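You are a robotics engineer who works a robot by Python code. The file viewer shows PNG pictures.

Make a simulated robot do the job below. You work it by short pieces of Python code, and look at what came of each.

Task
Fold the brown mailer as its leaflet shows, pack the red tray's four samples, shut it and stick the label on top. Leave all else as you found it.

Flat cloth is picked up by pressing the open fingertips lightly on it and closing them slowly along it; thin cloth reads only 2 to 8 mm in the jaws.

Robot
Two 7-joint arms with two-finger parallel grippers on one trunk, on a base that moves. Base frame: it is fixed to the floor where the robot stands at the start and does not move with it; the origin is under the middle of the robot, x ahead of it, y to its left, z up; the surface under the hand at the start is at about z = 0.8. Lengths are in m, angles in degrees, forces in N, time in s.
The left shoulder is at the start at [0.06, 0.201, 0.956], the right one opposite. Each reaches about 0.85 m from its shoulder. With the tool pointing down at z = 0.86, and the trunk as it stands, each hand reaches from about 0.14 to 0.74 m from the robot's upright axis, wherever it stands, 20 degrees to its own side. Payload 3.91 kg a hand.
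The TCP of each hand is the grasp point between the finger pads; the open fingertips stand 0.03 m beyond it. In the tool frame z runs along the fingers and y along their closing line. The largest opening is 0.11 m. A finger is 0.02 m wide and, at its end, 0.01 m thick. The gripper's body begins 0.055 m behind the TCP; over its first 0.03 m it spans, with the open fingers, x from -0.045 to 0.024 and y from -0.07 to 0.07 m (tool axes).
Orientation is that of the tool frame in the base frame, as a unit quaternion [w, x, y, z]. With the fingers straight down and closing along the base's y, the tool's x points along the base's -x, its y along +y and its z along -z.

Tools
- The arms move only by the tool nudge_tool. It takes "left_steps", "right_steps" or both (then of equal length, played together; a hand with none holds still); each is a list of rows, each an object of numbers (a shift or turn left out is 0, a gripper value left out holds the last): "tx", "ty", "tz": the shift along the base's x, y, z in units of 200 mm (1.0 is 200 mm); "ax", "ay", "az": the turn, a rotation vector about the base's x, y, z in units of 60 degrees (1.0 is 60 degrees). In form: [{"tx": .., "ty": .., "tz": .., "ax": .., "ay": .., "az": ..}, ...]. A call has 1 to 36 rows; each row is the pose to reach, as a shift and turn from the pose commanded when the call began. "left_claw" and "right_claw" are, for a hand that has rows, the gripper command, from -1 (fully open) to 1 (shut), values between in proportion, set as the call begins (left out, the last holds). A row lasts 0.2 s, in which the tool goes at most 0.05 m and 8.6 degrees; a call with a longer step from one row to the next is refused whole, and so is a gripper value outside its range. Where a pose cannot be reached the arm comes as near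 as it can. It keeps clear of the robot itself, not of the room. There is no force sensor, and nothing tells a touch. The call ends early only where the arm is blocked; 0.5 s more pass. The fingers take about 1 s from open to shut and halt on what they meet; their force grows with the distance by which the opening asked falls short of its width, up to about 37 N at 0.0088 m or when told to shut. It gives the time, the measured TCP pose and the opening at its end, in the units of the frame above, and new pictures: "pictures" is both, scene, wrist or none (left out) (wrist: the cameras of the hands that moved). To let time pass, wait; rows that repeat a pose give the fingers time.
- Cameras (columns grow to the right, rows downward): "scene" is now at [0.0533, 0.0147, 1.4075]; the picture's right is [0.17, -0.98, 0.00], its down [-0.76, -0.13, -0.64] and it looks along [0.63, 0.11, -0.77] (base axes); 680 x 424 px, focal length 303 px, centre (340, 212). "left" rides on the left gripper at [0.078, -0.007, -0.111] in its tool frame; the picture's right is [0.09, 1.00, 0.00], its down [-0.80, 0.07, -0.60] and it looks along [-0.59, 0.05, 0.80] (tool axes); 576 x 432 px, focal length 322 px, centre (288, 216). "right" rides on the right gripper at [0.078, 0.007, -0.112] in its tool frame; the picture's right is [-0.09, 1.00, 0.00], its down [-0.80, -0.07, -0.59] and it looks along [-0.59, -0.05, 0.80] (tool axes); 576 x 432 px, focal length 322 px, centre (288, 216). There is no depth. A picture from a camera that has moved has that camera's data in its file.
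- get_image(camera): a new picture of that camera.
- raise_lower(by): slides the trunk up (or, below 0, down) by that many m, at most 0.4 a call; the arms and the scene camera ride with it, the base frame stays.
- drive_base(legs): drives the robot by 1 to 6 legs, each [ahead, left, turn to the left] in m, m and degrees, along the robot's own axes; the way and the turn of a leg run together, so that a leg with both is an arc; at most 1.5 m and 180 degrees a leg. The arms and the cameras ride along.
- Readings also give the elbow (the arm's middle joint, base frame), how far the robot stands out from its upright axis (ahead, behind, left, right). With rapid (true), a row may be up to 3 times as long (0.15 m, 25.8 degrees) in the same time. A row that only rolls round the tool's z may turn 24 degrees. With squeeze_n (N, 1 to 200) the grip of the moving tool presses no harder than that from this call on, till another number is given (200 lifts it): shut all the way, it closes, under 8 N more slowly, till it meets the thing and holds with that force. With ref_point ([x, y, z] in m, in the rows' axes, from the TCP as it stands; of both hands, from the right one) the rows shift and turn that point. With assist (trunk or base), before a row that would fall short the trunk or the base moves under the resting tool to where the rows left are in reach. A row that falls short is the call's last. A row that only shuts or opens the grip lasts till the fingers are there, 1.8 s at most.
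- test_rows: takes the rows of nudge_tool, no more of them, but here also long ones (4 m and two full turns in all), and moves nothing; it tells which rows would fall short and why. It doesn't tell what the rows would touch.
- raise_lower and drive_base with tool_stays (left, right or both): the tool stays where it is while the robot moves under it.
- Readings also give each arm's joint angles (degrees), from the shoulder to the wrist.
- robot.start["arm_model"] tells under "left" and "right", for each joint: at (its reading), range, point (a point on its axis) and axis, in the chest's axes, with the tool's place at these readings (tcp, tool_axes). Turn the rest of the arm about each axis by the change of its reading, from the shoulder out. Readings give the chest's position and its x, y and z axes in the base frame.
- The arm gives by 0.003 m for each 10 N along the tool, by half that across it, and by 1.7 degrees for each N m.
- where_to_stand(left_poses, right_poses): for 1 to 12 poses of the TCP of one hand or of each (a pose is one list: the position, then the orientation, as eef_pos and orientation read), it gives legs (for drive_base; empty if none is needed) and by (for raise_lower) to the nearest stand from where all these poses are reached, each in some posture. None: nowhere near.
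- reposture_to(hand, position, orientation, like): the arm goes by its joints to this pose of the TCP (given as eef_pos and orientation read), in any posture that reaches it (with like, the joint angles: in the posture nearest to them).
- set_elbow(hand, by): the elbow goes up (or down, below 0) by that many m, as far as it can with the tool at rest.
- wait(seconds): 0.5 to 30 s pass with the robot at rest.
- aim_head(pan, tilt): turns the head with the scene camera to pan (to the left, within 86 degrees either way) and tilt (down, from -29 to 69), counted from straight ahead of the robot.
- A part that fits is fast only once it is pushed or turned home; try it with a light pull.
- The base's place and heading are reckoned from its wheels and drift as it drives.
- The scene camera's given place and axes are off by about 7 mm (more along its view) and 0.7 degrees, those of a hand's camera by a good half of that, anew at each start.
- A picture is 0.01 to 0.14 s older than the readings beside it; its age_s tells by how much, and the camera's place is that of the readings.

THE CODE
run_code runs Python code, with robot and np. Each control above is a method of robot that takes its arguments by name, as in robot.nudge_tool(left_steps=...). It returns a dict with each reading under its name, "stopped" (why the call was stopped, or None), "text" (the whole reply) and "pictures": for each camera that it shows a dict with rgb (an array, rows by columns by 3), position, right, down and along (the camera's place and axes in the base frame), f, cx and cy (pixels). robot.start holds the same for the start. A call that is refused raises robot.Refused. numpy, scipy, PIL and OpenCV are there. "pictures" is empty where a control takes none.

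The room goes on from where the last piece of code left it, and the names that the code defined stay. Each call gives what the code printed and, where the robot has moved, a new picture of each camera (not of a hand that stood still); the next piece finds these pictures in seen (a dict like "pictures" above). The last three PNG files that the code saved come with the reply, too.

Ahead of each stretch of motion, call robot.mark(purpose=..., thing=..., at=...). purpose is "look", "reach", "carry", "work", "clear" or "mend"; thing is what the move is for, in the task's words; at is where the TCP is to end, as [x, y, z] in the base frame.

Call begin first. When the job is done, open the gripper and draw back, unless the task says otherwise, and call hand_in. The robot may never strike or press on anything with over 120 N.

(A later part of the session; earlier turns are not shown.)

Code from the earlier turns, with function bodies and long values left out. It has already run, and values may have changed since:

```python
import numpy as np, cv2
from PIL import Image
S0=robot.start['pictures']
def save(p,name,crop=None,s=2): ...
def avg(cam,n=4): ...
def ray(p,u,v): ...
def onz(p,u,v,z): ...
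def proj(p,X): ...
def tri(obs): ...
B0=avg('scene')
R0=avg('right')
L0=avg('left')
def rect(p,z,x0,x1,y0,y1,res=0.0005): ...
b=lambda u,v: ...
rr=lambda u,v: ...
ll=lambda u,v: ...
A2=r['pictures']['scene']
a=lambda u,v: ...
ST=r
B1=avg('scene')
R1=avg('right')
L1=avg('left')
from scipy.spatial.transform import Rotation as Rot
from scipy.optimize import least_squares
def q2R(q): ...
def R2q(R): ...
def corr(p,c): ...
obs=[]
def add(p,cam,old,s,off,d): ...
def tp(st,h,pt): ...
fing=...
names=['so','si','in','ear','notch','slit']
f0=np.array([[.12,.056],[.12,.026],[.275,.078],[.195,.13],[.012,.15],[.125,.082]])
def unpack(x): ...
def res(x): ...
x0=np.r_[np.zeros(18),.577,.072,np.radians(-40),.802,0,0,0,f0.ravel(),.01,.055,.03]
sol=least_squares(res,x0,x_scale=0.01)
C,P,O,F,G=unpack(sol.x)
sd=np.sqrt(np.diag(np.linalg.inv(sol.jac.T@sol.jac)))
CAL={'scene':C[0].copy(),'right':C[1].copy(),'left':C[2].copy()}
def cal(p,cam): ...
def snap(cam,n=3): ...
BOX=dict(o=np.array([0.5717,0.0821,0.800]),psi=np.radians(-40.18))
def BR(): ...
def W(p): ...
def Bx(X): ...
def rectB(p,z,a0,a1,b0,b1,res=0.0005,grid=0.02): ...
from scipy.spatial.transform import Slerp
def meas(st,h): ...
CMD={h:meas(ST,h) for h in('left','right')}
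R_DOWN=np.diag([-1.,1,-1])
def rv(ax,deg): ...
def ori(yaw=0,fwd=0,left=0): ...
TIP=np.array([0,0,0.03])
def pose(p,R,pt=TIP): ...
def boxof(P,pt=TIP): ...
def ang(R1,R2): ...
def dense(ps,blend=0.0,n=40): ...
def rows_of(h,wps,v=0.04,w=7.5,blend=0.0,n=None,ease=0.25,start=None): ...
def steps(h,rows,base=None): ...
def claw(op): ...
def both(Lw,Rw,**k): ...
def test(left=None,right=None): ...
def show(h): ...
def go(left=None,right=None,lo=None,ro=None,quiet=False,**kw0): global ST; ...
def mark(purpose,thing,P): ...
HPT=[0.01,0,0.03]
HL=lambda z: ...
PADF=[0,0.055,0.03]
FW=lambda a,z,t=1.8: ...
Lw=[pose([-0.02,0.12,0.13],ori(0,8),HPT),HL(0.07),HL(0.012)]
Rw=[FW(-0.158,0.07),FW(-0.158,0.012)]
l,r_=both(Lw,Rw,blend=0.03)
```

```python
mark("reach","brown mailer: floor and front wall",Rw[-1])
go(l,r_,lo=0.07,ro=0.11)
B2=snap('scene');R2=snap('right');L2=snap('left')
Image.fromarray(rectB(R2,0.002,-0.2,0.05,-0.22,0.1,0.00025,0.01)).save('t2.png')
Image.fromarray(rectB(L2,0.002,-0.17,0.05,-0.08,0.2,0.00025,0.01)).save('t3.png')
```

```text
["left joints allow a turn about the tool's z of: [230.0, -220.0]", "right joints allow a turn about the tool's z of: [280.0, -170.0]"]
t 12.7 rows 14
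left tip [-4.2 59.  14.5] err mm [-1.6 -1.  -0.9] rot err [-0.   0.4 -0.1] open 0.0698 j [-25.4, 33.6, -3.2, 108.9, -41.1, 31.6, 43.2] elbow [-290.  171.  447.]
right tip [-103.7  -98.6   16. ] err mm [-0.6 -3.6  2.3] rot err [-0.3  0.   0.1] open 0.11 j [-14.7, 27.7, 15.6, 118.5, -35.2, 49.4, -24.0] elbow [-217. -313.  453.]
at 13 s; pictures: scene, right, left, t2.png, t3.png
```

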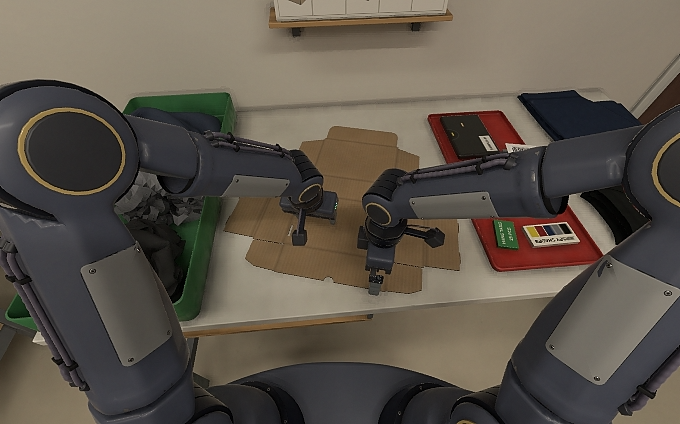

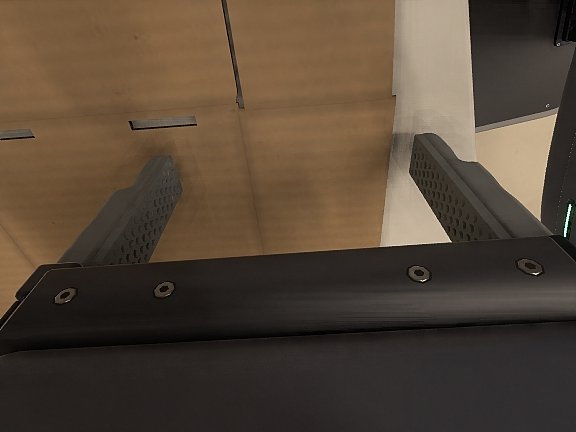

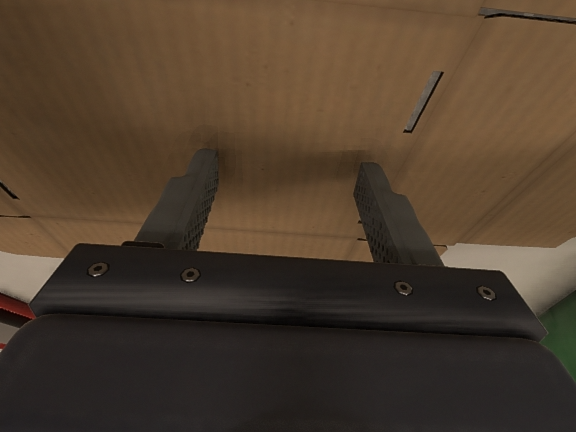

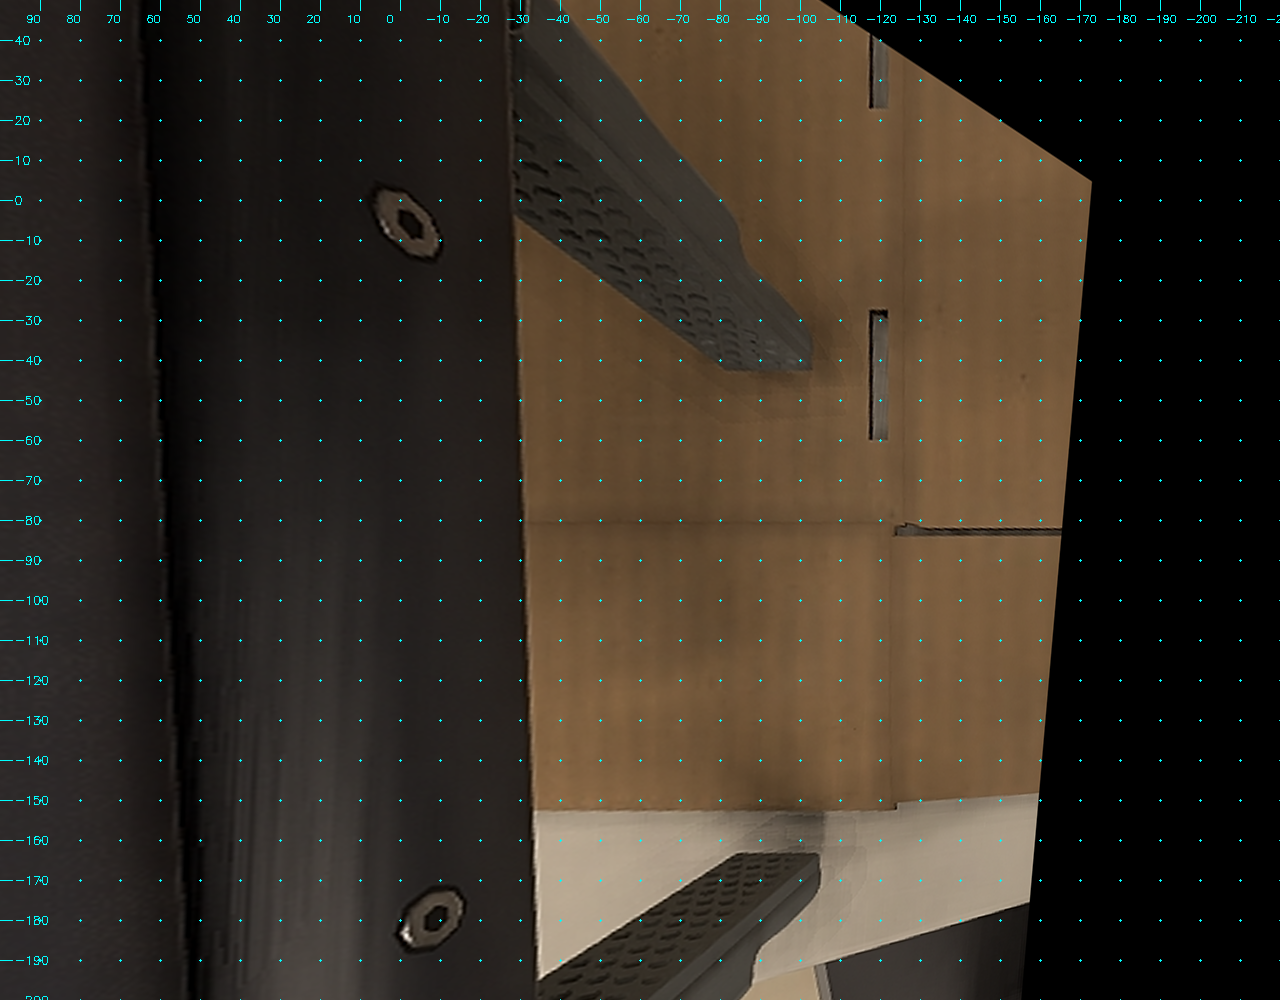

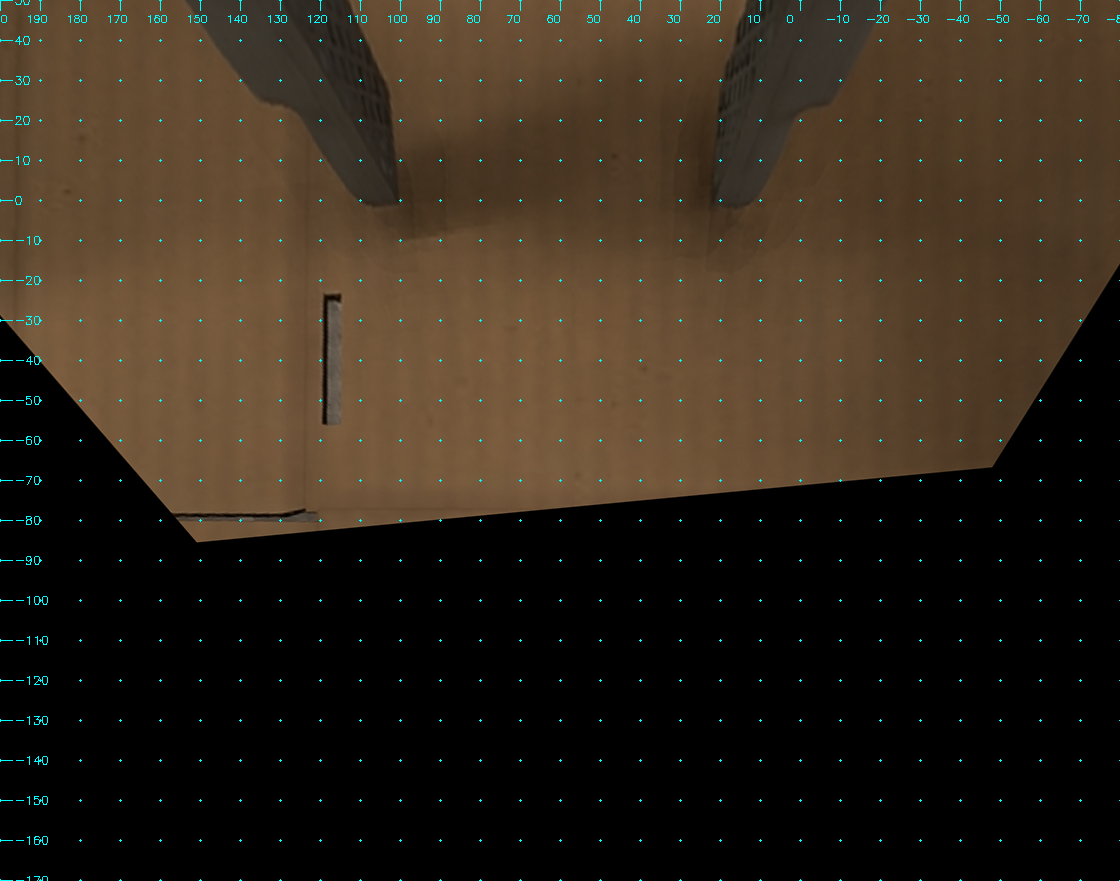

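```python
def refresh():
    global ST
    r=robot.get_image(camera='scene')
    if 'left_eef_pos' in r: ST=r
    return r
r=refresh();print(r['text']);show('left');show('right')
print(boxof(meas(ST,'right'),PADF)[0])
save(B2,'b0.png',(400,60,660,290),5)
```

```text
taken
left tip [-4.2 59.  14.5] err mm [-1.6 -1.  -0.9] rot err [-0.   0.4 -0.1] open 0.0698 j [-25.4, 33.6, -3.2, 108.9, -41.1, 31.6, 43.2] elbow [-290.  171.  447.]
right tip [-103.7  -98.6   16. ] err mm [-0.6 -3.6  2.3] rot err [-0.3  0.   0.1] open 0.11 j [-14.7, 27.7, 15.6, 118.5, -35.2, 49.4, -24.0] elbow [-217. -313.  453.]
[-0.1587 -0.0986  0.0143]
at 13 s; pictures: b0.png
```

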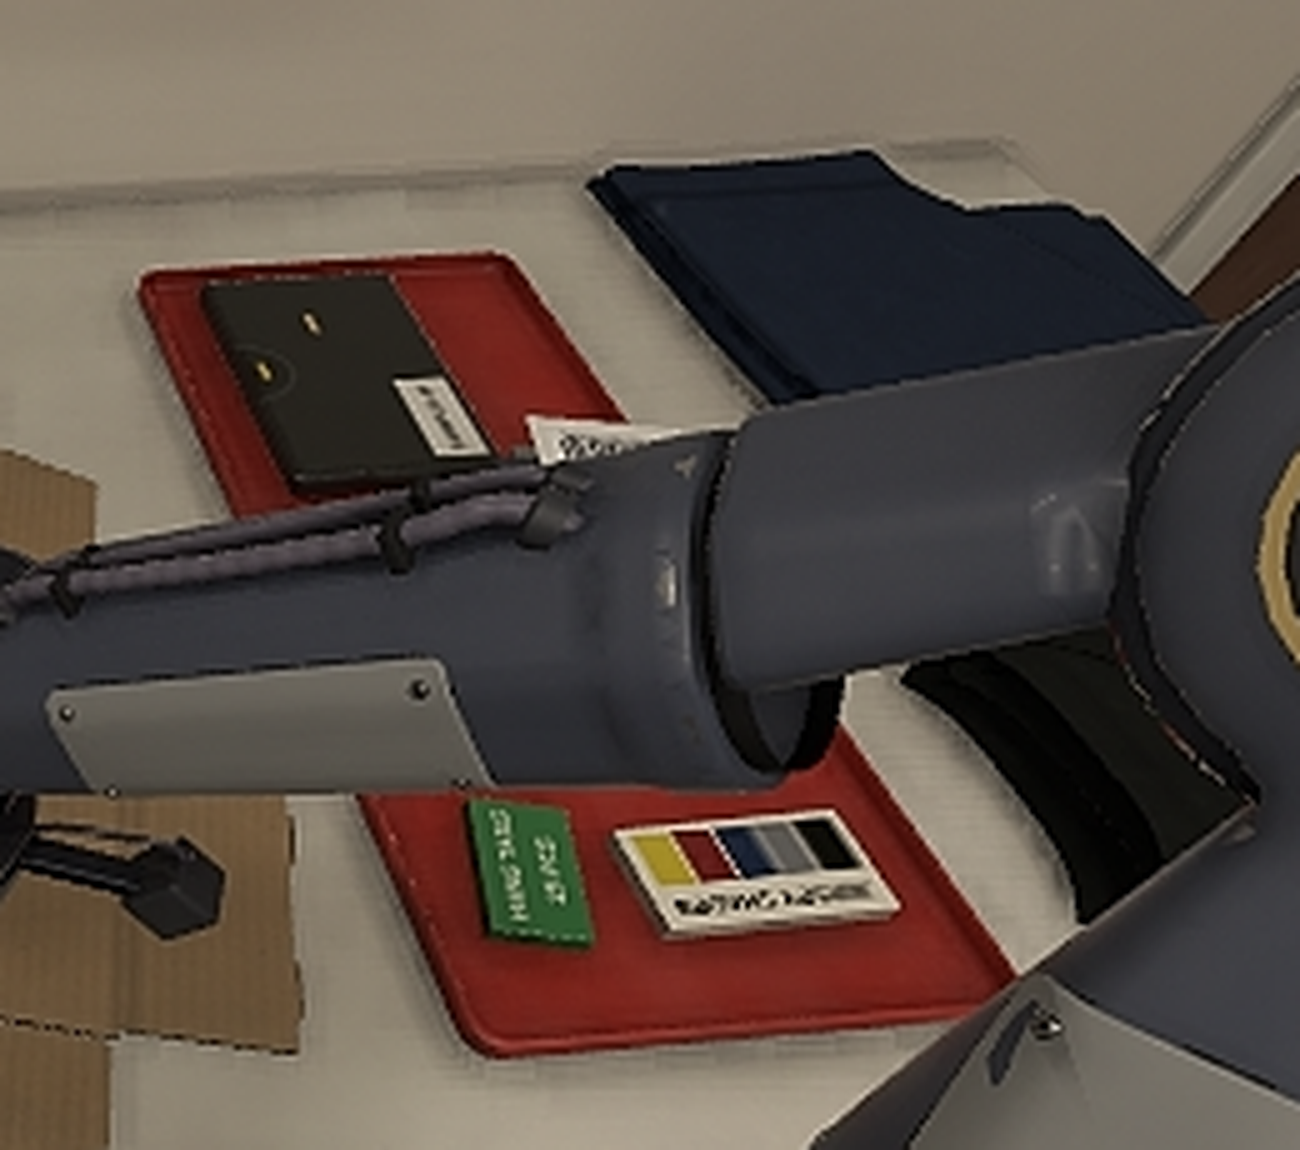

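```python
def sync(*hs):
    for h in hs: CMD[h]=meas(ST,h)
sync('left','right')
FW=lambda a,z,t=1.8:pose([a,-0.098,z],ori(90,t),PADF)
Lw=[HL(-0.003)];Rw=[FW(-0.157,-0.001)]
l,r_=both(Lw,Rw,v=0.008)
mark("reach","brown mailer: floor and front wall",Rw[-1])
go(l,r_)
print(boxof(meas(ST,'right'),PADF)[0],boxof(meas(ST,'left'),HPT)[0],ST['chest position'],ST['chest axes'])
R2=snap('right');L2=snap('left')
save(R2,'r0.png',(330,90,490,250),7)
Image.fromarray(rectB(R2,0.002,-0.18,0.0,-0.17,-0.03,0.00016,0.01)).save('t2.png')
```

```text
["left joints allow a turn about the tool's z of: [240.0, -220.0]", "right joints allow a turn about the tool's z of: [280.0, -170.0]"]
t 13.5 rows 3
left tip [-2.  59.2  6.1] err mm [ 0.6 -0.8  5.6] rot err [-0.  -0.3 -0.2] open 0.0698 j [-25.8, 35.0, -4.6, 109.4, -42.6, 29.1, 44.6] elbow [-282.  167.  444.]
right tip [-101.8  -97.7    1.4] err mm [0.2 0.3 0.7] rot err [0.4 0.1 0.1] open 0.1099 j [-14.2, 29.4, 14.8, 119.1, -36.4, 46.8, -23.6] elbow [-207. -309.  446.]
[-0.1568 -0.0978 -0.0002] [-0.0114  0.0593  0.0026] [0.1531, 0.3172, 0.9556] [[0.8691, -0.4947, -0.0009], [0.4947, 0.8691, 0.0], [0.0008, -0.0005, 1.0]]
at 13 s; pictures: scene, right, left, r0.png, t2.png
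```

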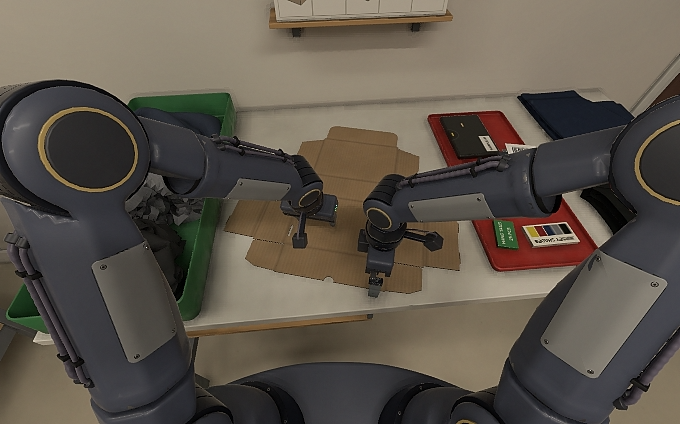

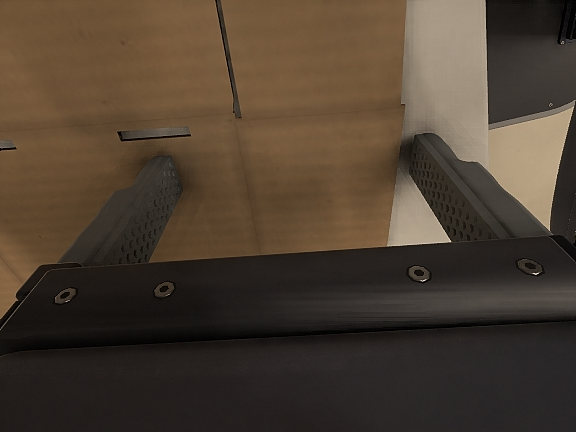

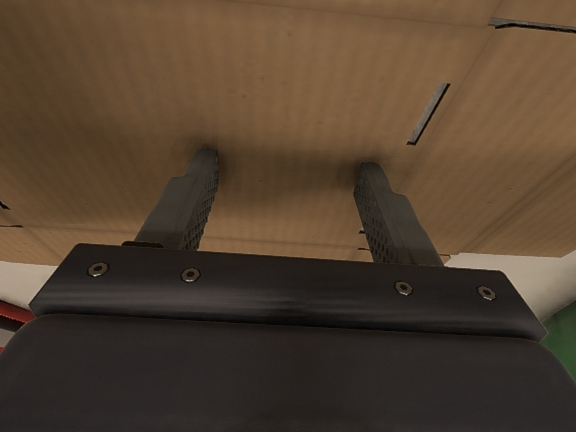

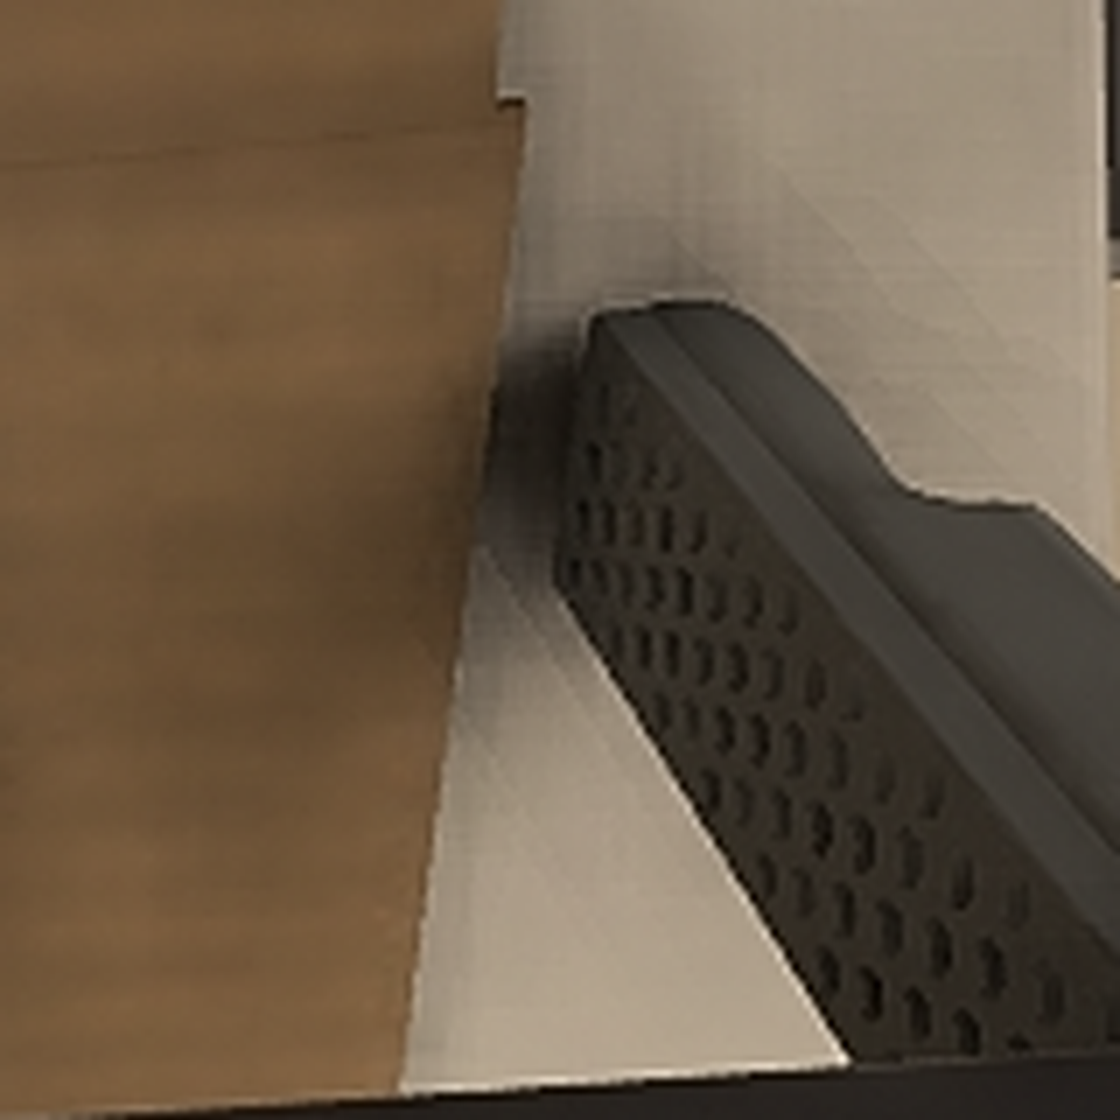

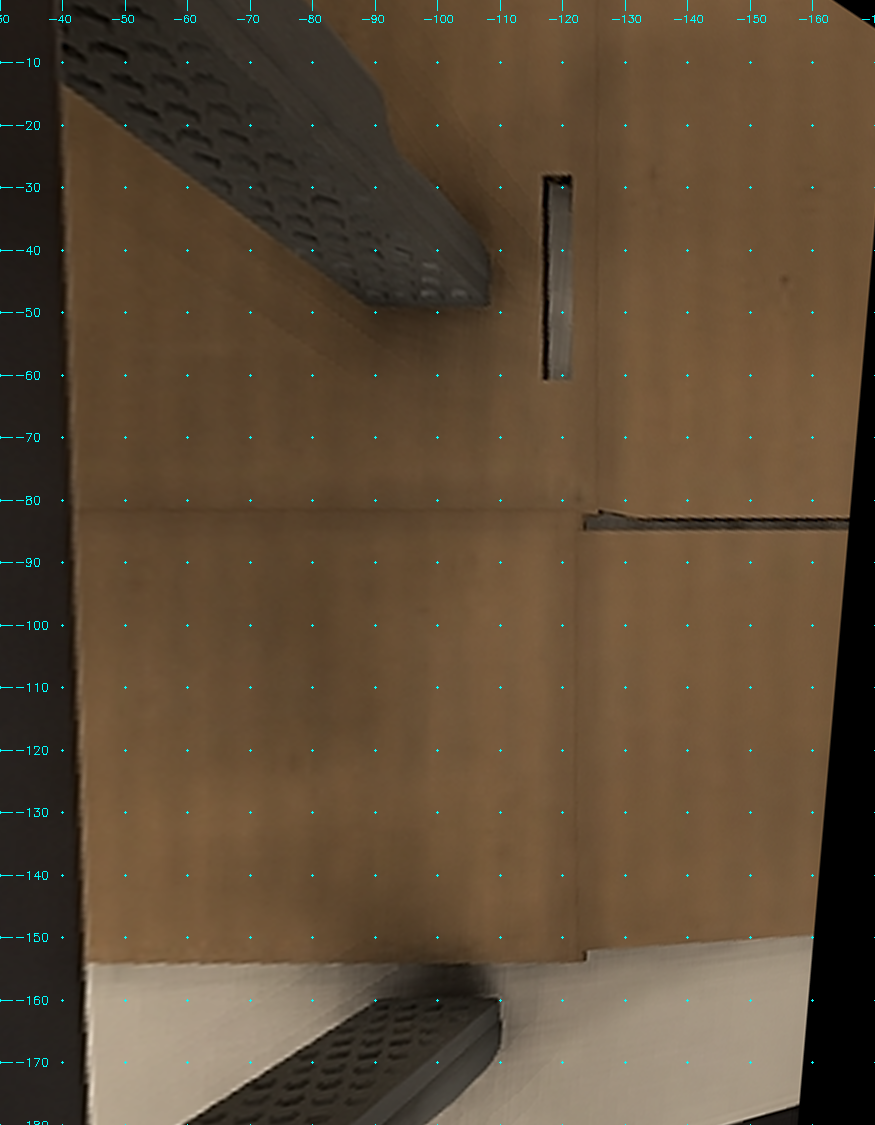

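```python
def camtool(p,P):
    Rc=np.stack([p['right'],p['down'],p['along']],1)
    return P[1].T@(np.array(p['position'])-P[0]),P[1].T@Rc
for h in('left','right'):
    p=robot.get_image(camera=h)['pictures'][h]
    print(h,'now',camtool(p,meas(ST,h))[0],camtool(p,meas(ST,h))[1].ravel())
    print(h,'start',camtool(S0[h],meas(robot.start,h))[0],camtool(S0[h],meas(robot.start,h))[1].ravel())
    print(h,'seen',camtool(seen[h],meas(ST,h))[0])
print(ST['robot x, y, heading'])
st1=dict(left_eef_pos=[0.7148, 0.2968, 1.0025],left_orientation=[-0.001, 0.256, 0.967, 0.0],right_eef_pos=[0.4962, 0.0337, 0.9626],right_orientation=[0.0, 0.256, 0.967, 0.0])
print(camtool(R1,meas(st1,'right'))[0],camtool(L1,meas(st1,'left'))[0])
```

```text
left now [ 0.0798 -0.0067 -0.1115] [ 0.0895 -0.8007 -0.5923  0.996   0.0708  0.0547 -0.0018 -0.5949  0.8037]
left start [ 0.0793 -0.0071 -0.1114] [ 0.0893 -0.7986 -0.595   0.996   0.073   0.0515  0.0024 -0.5973  0.802 ]
left seen [ 0.0798 -0.0067 -0.1115]
right now [ 0.0793  0.0069 -0.1122] [-0.088  -0.8012 -0.5919  0.9961 -0.0729 -0.0495 -0.0035 -0.594   0.8046]
right start [ 0.0765  0.0059 -0.1125] [-0.0878 -0.8002 -0.5933  0.9961 -0.0701 -0.0529  0.0007 -0.5956  0.8033]
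right seen [ 0.0793  0.0069 -0.1122]
[0.1538, 0.3151, -29.8]
[ 0.0776  0.0074 -0.1109] [ 0.0796 -0.0073 -0.1092]
at 13 s; pictures: none, as the robot has not moved
```

```python
# fixed mounts of the hand cameras, fitted to the fingertips
MOUNT={}
for h,ci,t0 in(('right',1,[0.078,0.007,-0.112]),('left',2,[0.078,-0.007,-0.111])):
    Rs=[camtool(S0[h],meas(robot.start,h))[1],camtool(seen[h],meas(ST,h))[1],camtool({'right':R1,'left':L1}[h],meas(st1,h))[1]]
    Rm=Rot.from_matrix(np.array(Rs)).mean().as_matrix()@Rot.from_rotvec(C[ci,3:]).as_matrix()
    def mk(t,Rm=Rm): return dict(position=t,right=Rm[:,0],down=Rm[:,1],along=Rm[:,2],f=321.9,cx=288.,cy=216.)
    s_=least_squares(lambda t:np.concatenate([proj(mk(t),[0.0096*s[0],0.055*s[1],0.03])-uv for p,c,hh,s,uv in fing if c==ci]),t0)
    MOUNT[h]=(s_.x,Rm);print(h,s_.x,s_.fun.round(1))
def hsnap(h,n=3,P=None):
    p=avg(h,n);P=P or meas(ST,h);t,Rm=MOUNT[h];Rc=P[1]@Rm
    p['position']=P[0]+P[1]@t;p['right'],p['down'],p['along']=Rc.T;return p
def fwarc(th,r,t,off=-0.0013):
    c,s=np.cos(np.radians(th)),np.sin(np.radians(th))
    return FW(-0.079-r*c+off*s,0.0013+r*s+off*c,t)
rows=[FW(-0.153,-0.001),FW(-0.149,-0.001),FW(-0.1475,-0.001),FW(-0.1475,-0.0005)]
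rows+=[fwarc(th,0.0685,1.8+th*0.15) for th in(3,9,17,26,35,42,45)]
mark("work","brown mailer: front wall",rows[-1])
go(right=rows)
R2=hsnap('right');save(R2,'r0.png',(130,0,530,280),3.5)
```

```text
right [ 0.0702  0.0036 -0.1047] [ 0.2 -0.3 -0.2 -0.1 -0.2 -0.   0.2  0.3]
left [ 0.0784 -0.0075 -0.1135] [ 0.2  0.1 -0.1 -0.8 -0.  -0.3 -0.1  1.1]
["right joints allow a turn about the tool's z of: [280.0, -160.0]"]
t 16.1 rows 11
left tip [-1.  59.1  5.5] err mm [ 1.6 -0.9  5.1] rot err [-0.1 -0.6  0.1] open 0.0698 j [-26.0, 35.1, -4.9, 109.3, -42.9, 28.8, 45.2] elbow [-280.  165.  444.]
right tip [-71.3 -96.8  55.9] err mm [ 2.7  1.2 -1.1] rot err [ 0.4 -0.1  0. ] open 0.11 j [-16.3, 23.1, 15.5, 115.4, -37.4, 52.2, -24.3] elbow [-237. -324.  461.]
at 16 s; pictures: scene, right, r0.png
```

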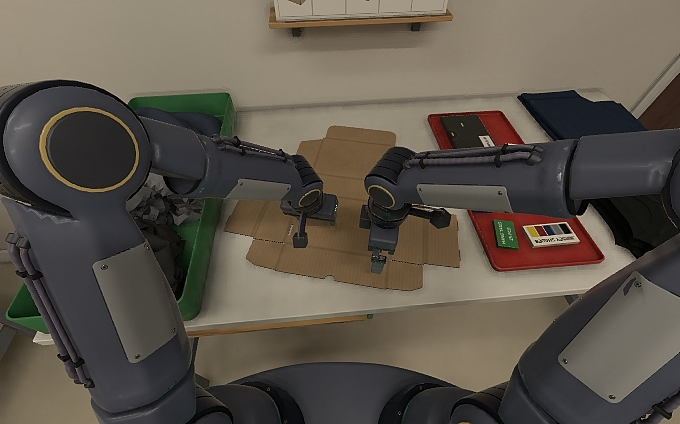

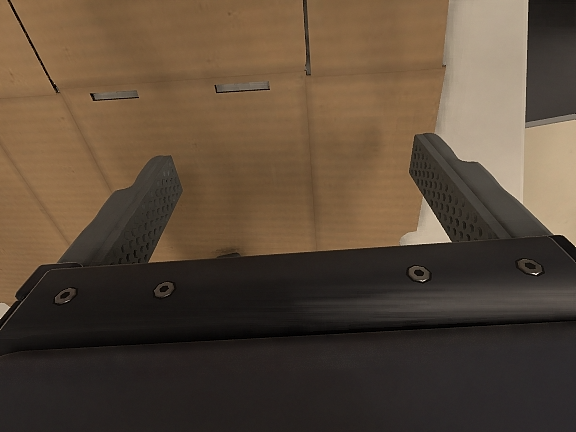

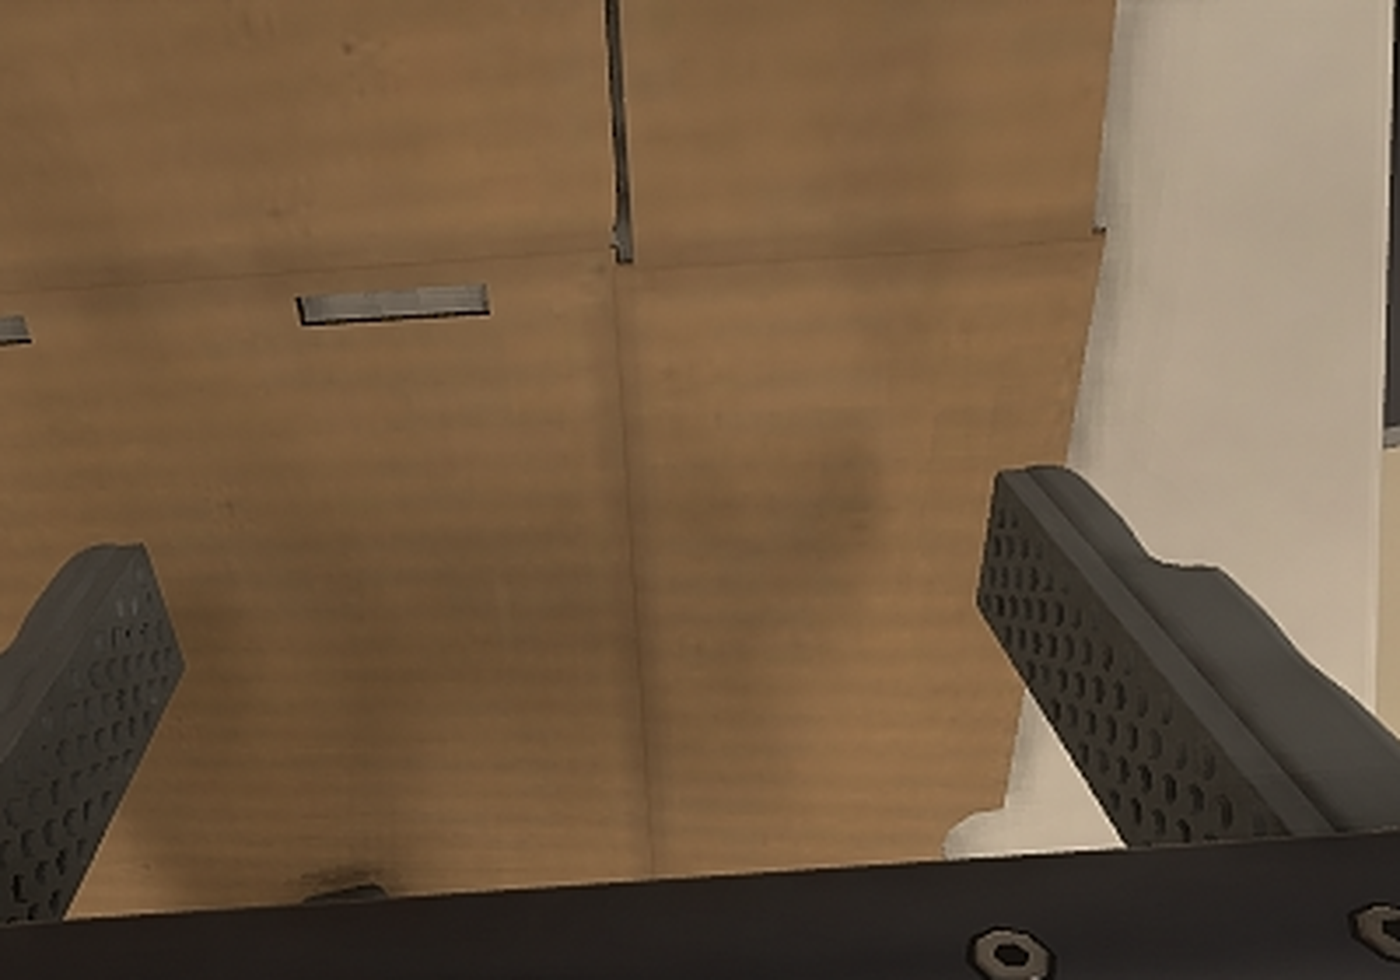

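```python
B2=snap('scene');L2=hsnap('left')
Image.fromarray(rectB(B2,0.002,-0.22,0.42,-0.36,0.36,0.0005)).save('t1.png')
Image.fromarray(rectB(R2,0.0023,-0.2,0.12,-0.22,0.1,0.00025,0.01)).save('t2.png')
Image.fromarray(rectB(L2,0.0023,-0.12,0.1,-0.08,0.2,0.00025,0.01)).save('t3.png')
```

```text
at 16 s; pictures: t1.png, t2.png, t3.png
```

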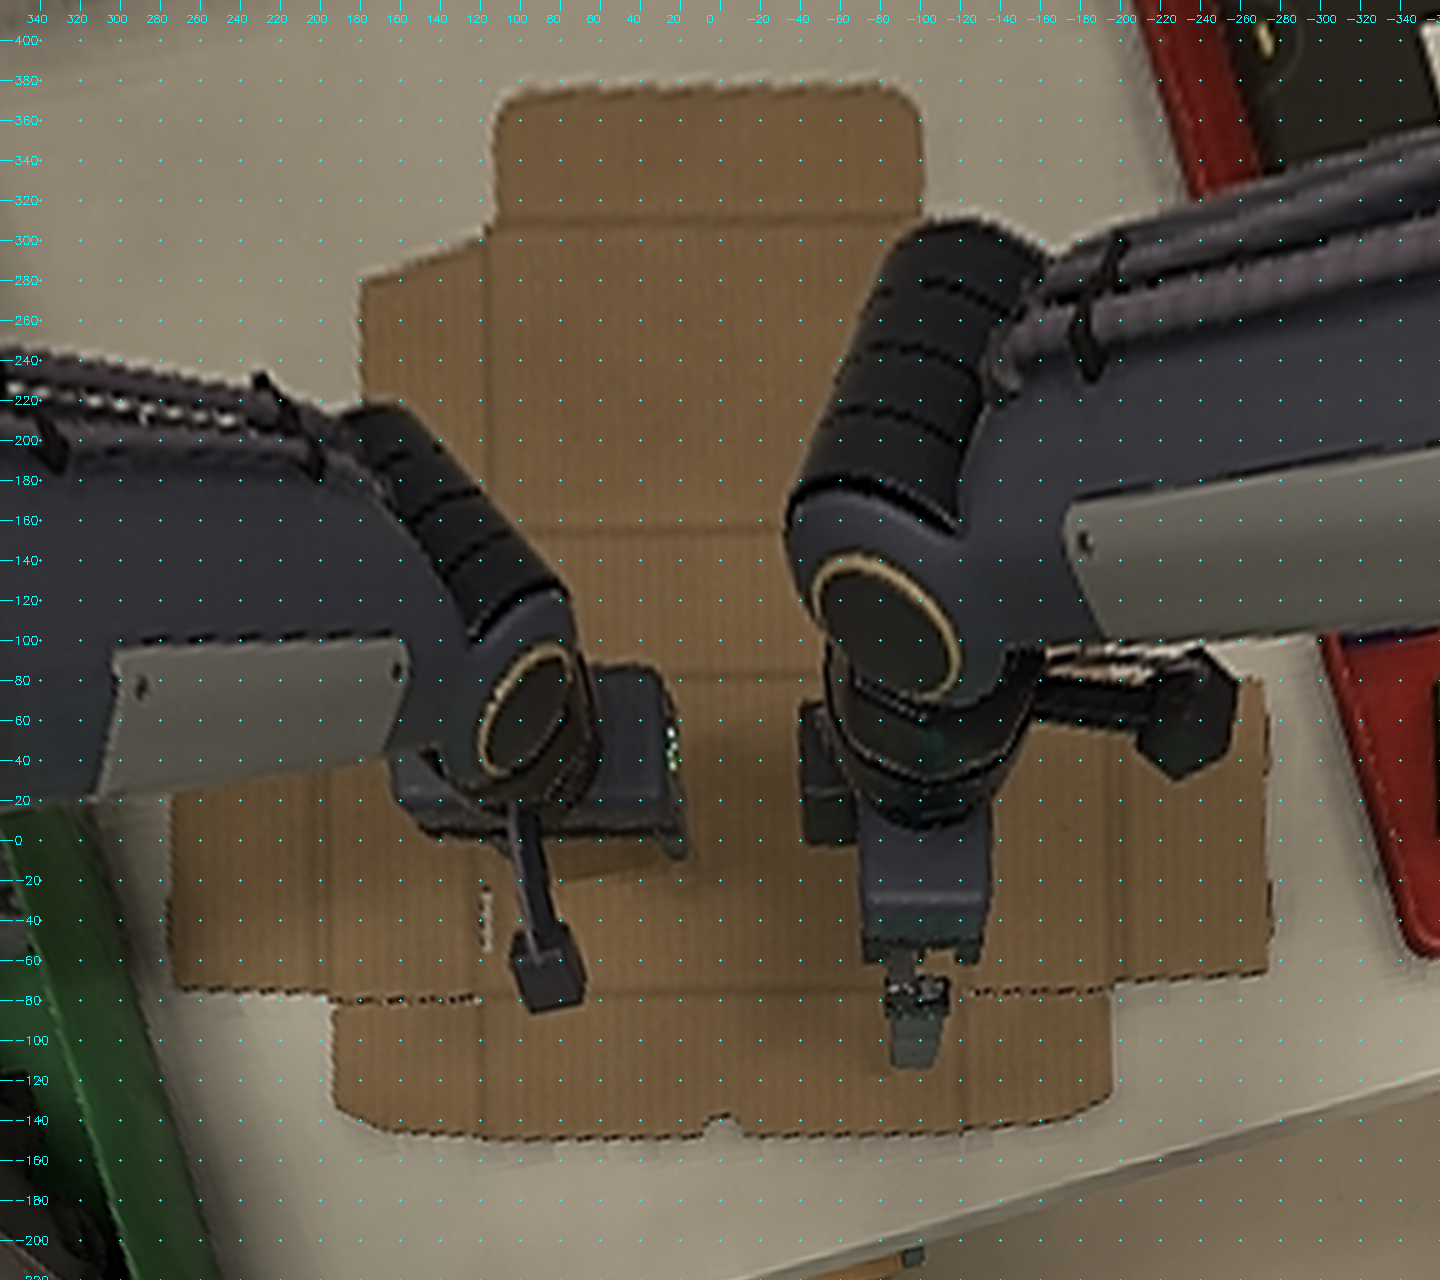

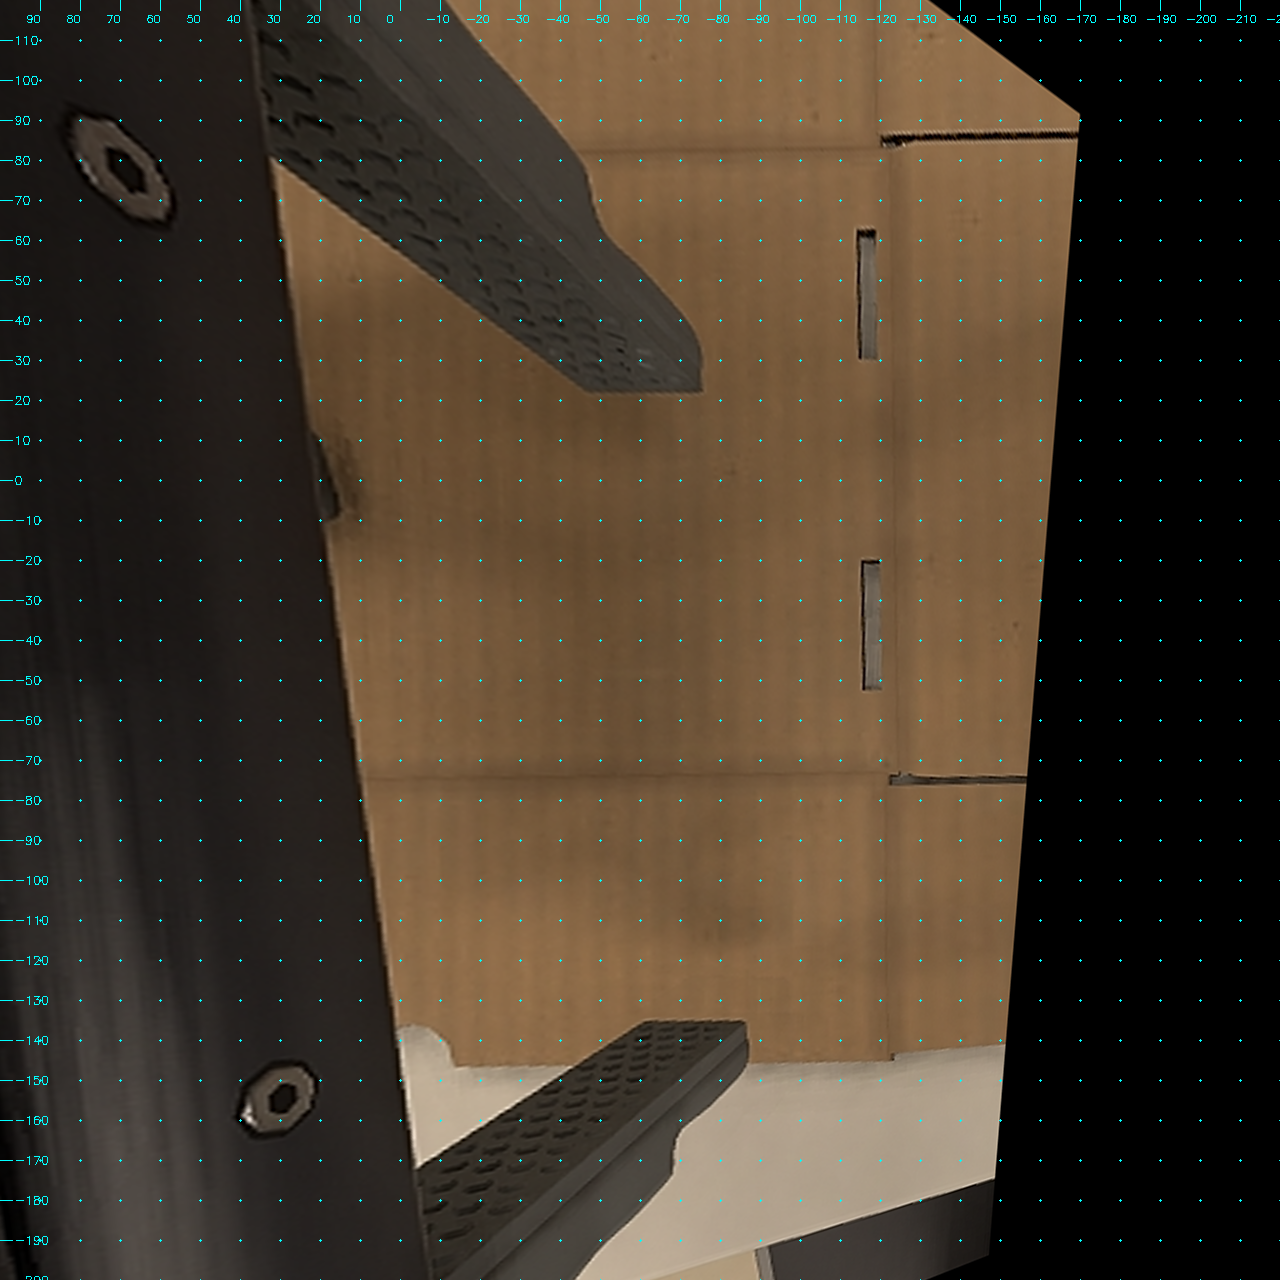

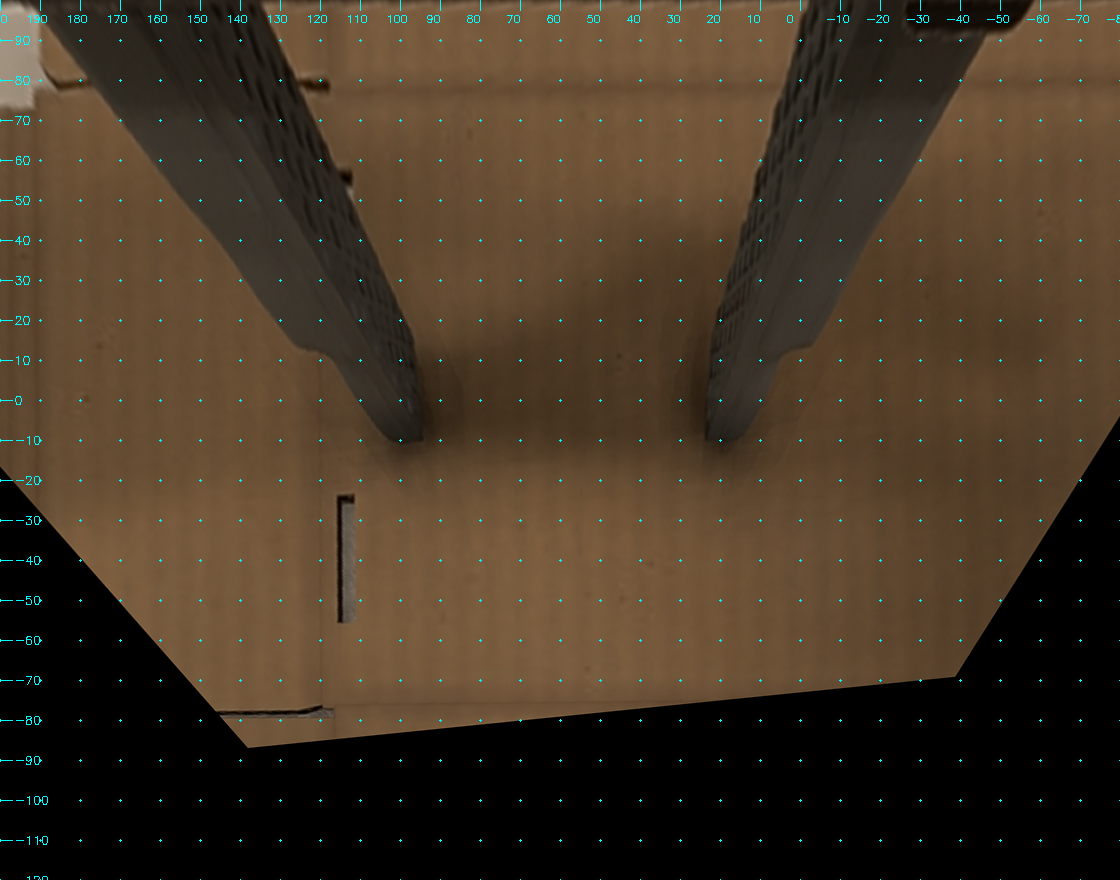

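```python
save(L2,'l0.png',(380,0,576,170),6)
print(ST['text'])
print(robot.nudge_tool.__doc__)
```

```text
time: 16.1
left_eef_pos: [0.601, 0.1347, 0.8336]
left_orientation: [0.168, 0.337, 0.924, -0.062]
left_opening: 0.0698
left_joint angles: [-26.0, 35.1, -4.9, 109.3, -42.9, 28.8, 45.2]
left_elbow: [0.4642, 0.3891, 1.2442]
right_eef_pos: [0.4512, 0.0569, 0.8856]
right_orientation: [0.035, -0.42, 0.904, -0.067]
right_opening: 0.11
right_joint angles: [-16.3, 23.1, 15.5, 115.4, -37.4, 52.2, -24.3]
right_elbow: [0.1814, -0.0126, 1.261]
right joints allow a turn about the tool's z of: [280.0, -160.0]
trunk travel left (down, up): [-0.4, 0.19]
robot x, y, heading: [0.1538, 0.3151, -29.9]
stands out: [0.507, 0.287, 0.295, 0.345]
chest position: [0.1533, 0.317, 0.9552]
chest axes: [[0.869, -0.4948, -0.0012], [0.4948, 0.869, 0.0001], [0.001, -0.0007, 1.0]]
head pan, tilt: [0.0, 52.1]
None
at 16 s; pictures: l0.png
```

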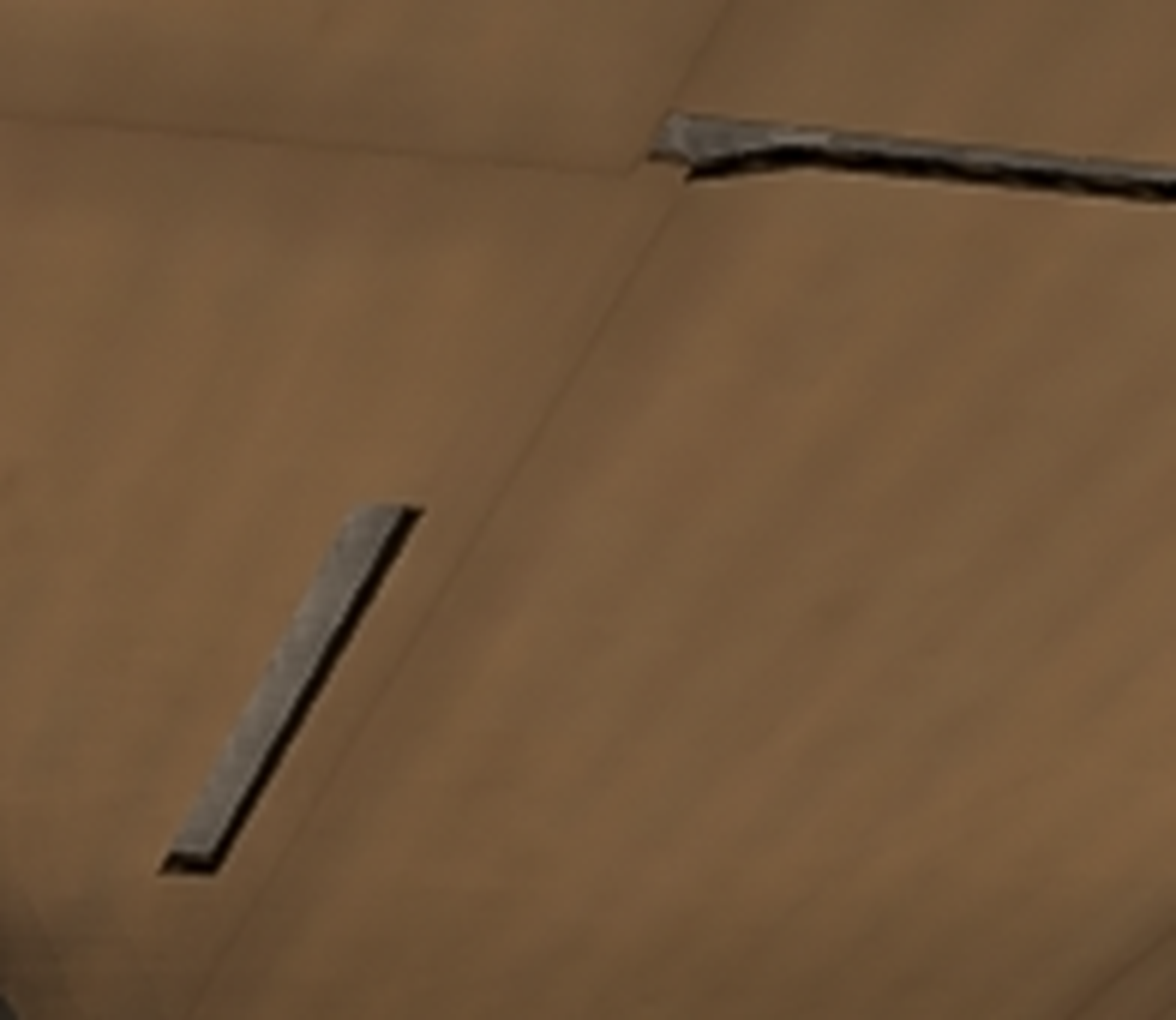

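```python
oldL=CMD['left']
BOX['o']=W([0.0034,-0.0003,0]);BOX['psi']+=np.radians(0.75)
pL=(oldL[0]+np.array([0,0,-0.0045]),oldL[1])
FW=lambda a,z,t=1.8:pose([a,-0.092,z],ori(90,t),PADF)
Rw=[FW(-0.152,0.035,4),FW(-0.157,0.015),FW(-0.156,-0.0015)]
l,r_=both([pL],Rw,v=0.02,blend=0.008)
mark("mend","brown mailer: front wall",Rw[-1])
go(l,r_)
R2=hsnap('right')
Image.fromarray(rectB(R2,0.0023,-0.18,0.0,-0.17,-0.03,0.00016,0.01)).save('t2.png')
```

```text
["left joints allow a turn about the tool's z of: [240.0, -220.0]", "right joints allow a turn about the tool's z of: [280.0, -170.0]"]
t 17.2 rows 4
left tip [-3.6 59.4  5.4] err mm [ 1.6 -1.   9.4] rot err [-0.  -0.8  0.1] open 0.0698 j [-26.2, 35.2, -5.1, 109.4, -43.1, 28.4, 45.4] elbow [-281.  169.  446.]
right tip [-101.5  -90.3    1.4] err mm [-0.5  1.7  1.2] rot err [ 0.3  0.3 -0.2] open 0.11 j [-14.5, 30.7, 14.6, 117.2, -36.1, 47.5, -24.5] elbow [-207. -300.  444.]
at 17 s; pictures: scene, right, t2.png
```

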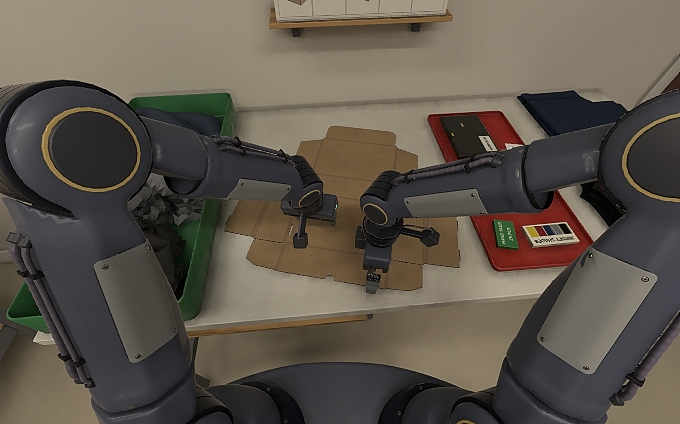

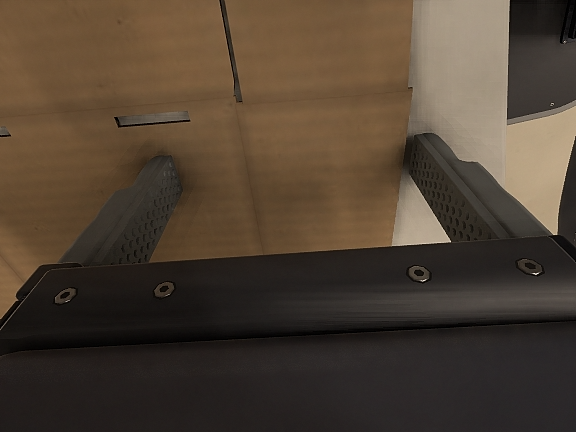

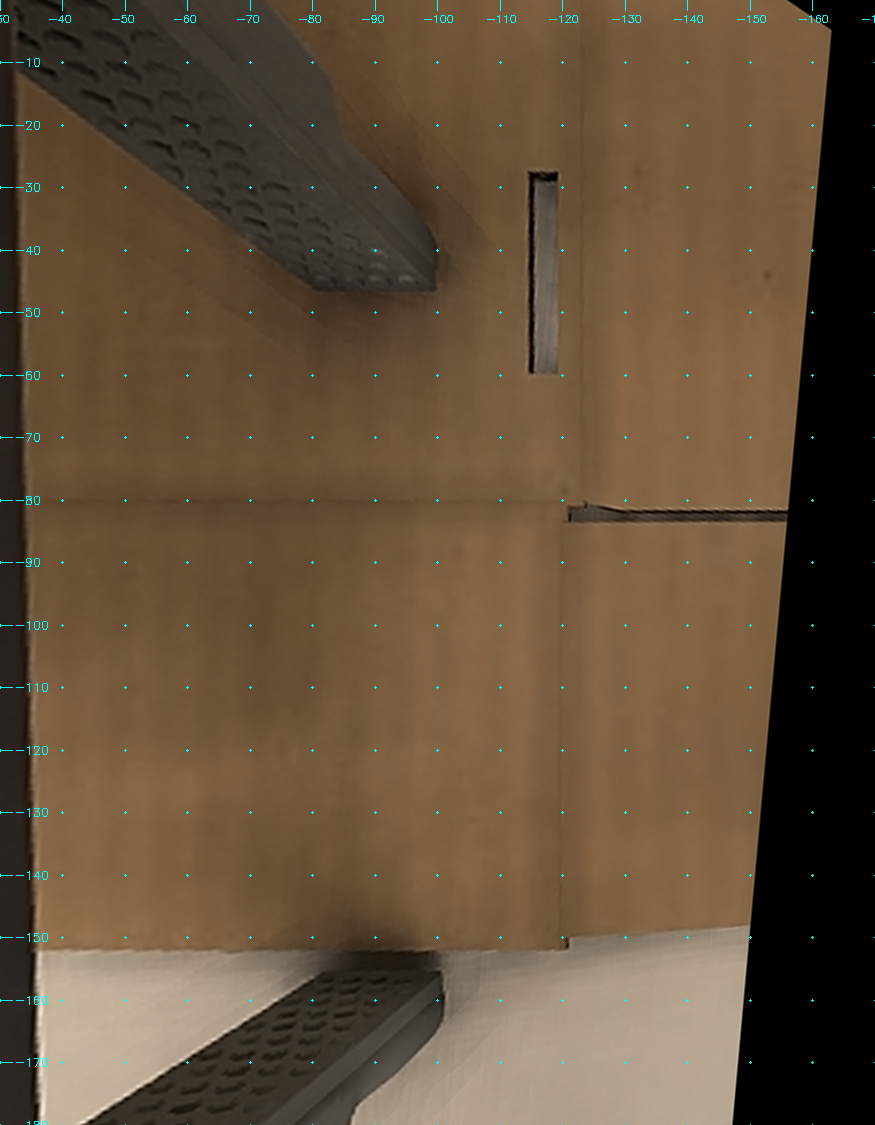

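```python
mark("work","brown mailer: front wall",CMD['right'])
go(right=[CMD['right']],ro=0.0,squeeze_n=5)
R2=hsnap('right',1);save(R2,'r0.png',(330,70,490,230),7)
Image.fromarray(rectB(R2,0.0023,-0.18,0.0,-0.17,-0.03,0.00016,0.01)).save('t2.png')
```

```text
["right joints allow a turn about the tool's z of: [280.0, -170.0]"]
t 22.3 rows 1
left tip [-3.4 59.4  5.5] err mm [ 1.8 -1.   9.6] rot err [-0.1 -1.1  0.2] open 0.0698 j [-26.2, 35.2, -5.2, 109.4, -43.2, 28.4, 45.5] elbow [-283.  169.  446.]
right tip [-104.3  -88.8    2. ] err mm [-3.3  3.2  1.8] rot err [0.1 0.1 0.1] open 0.0953 j [-14.9, 30.6, 14.6, 117.6, -36.3, 47.4, -24.1] elbow [-211. -300.  446.]
at 23 s; pictures: scene, right, r0.png, t2.png
```

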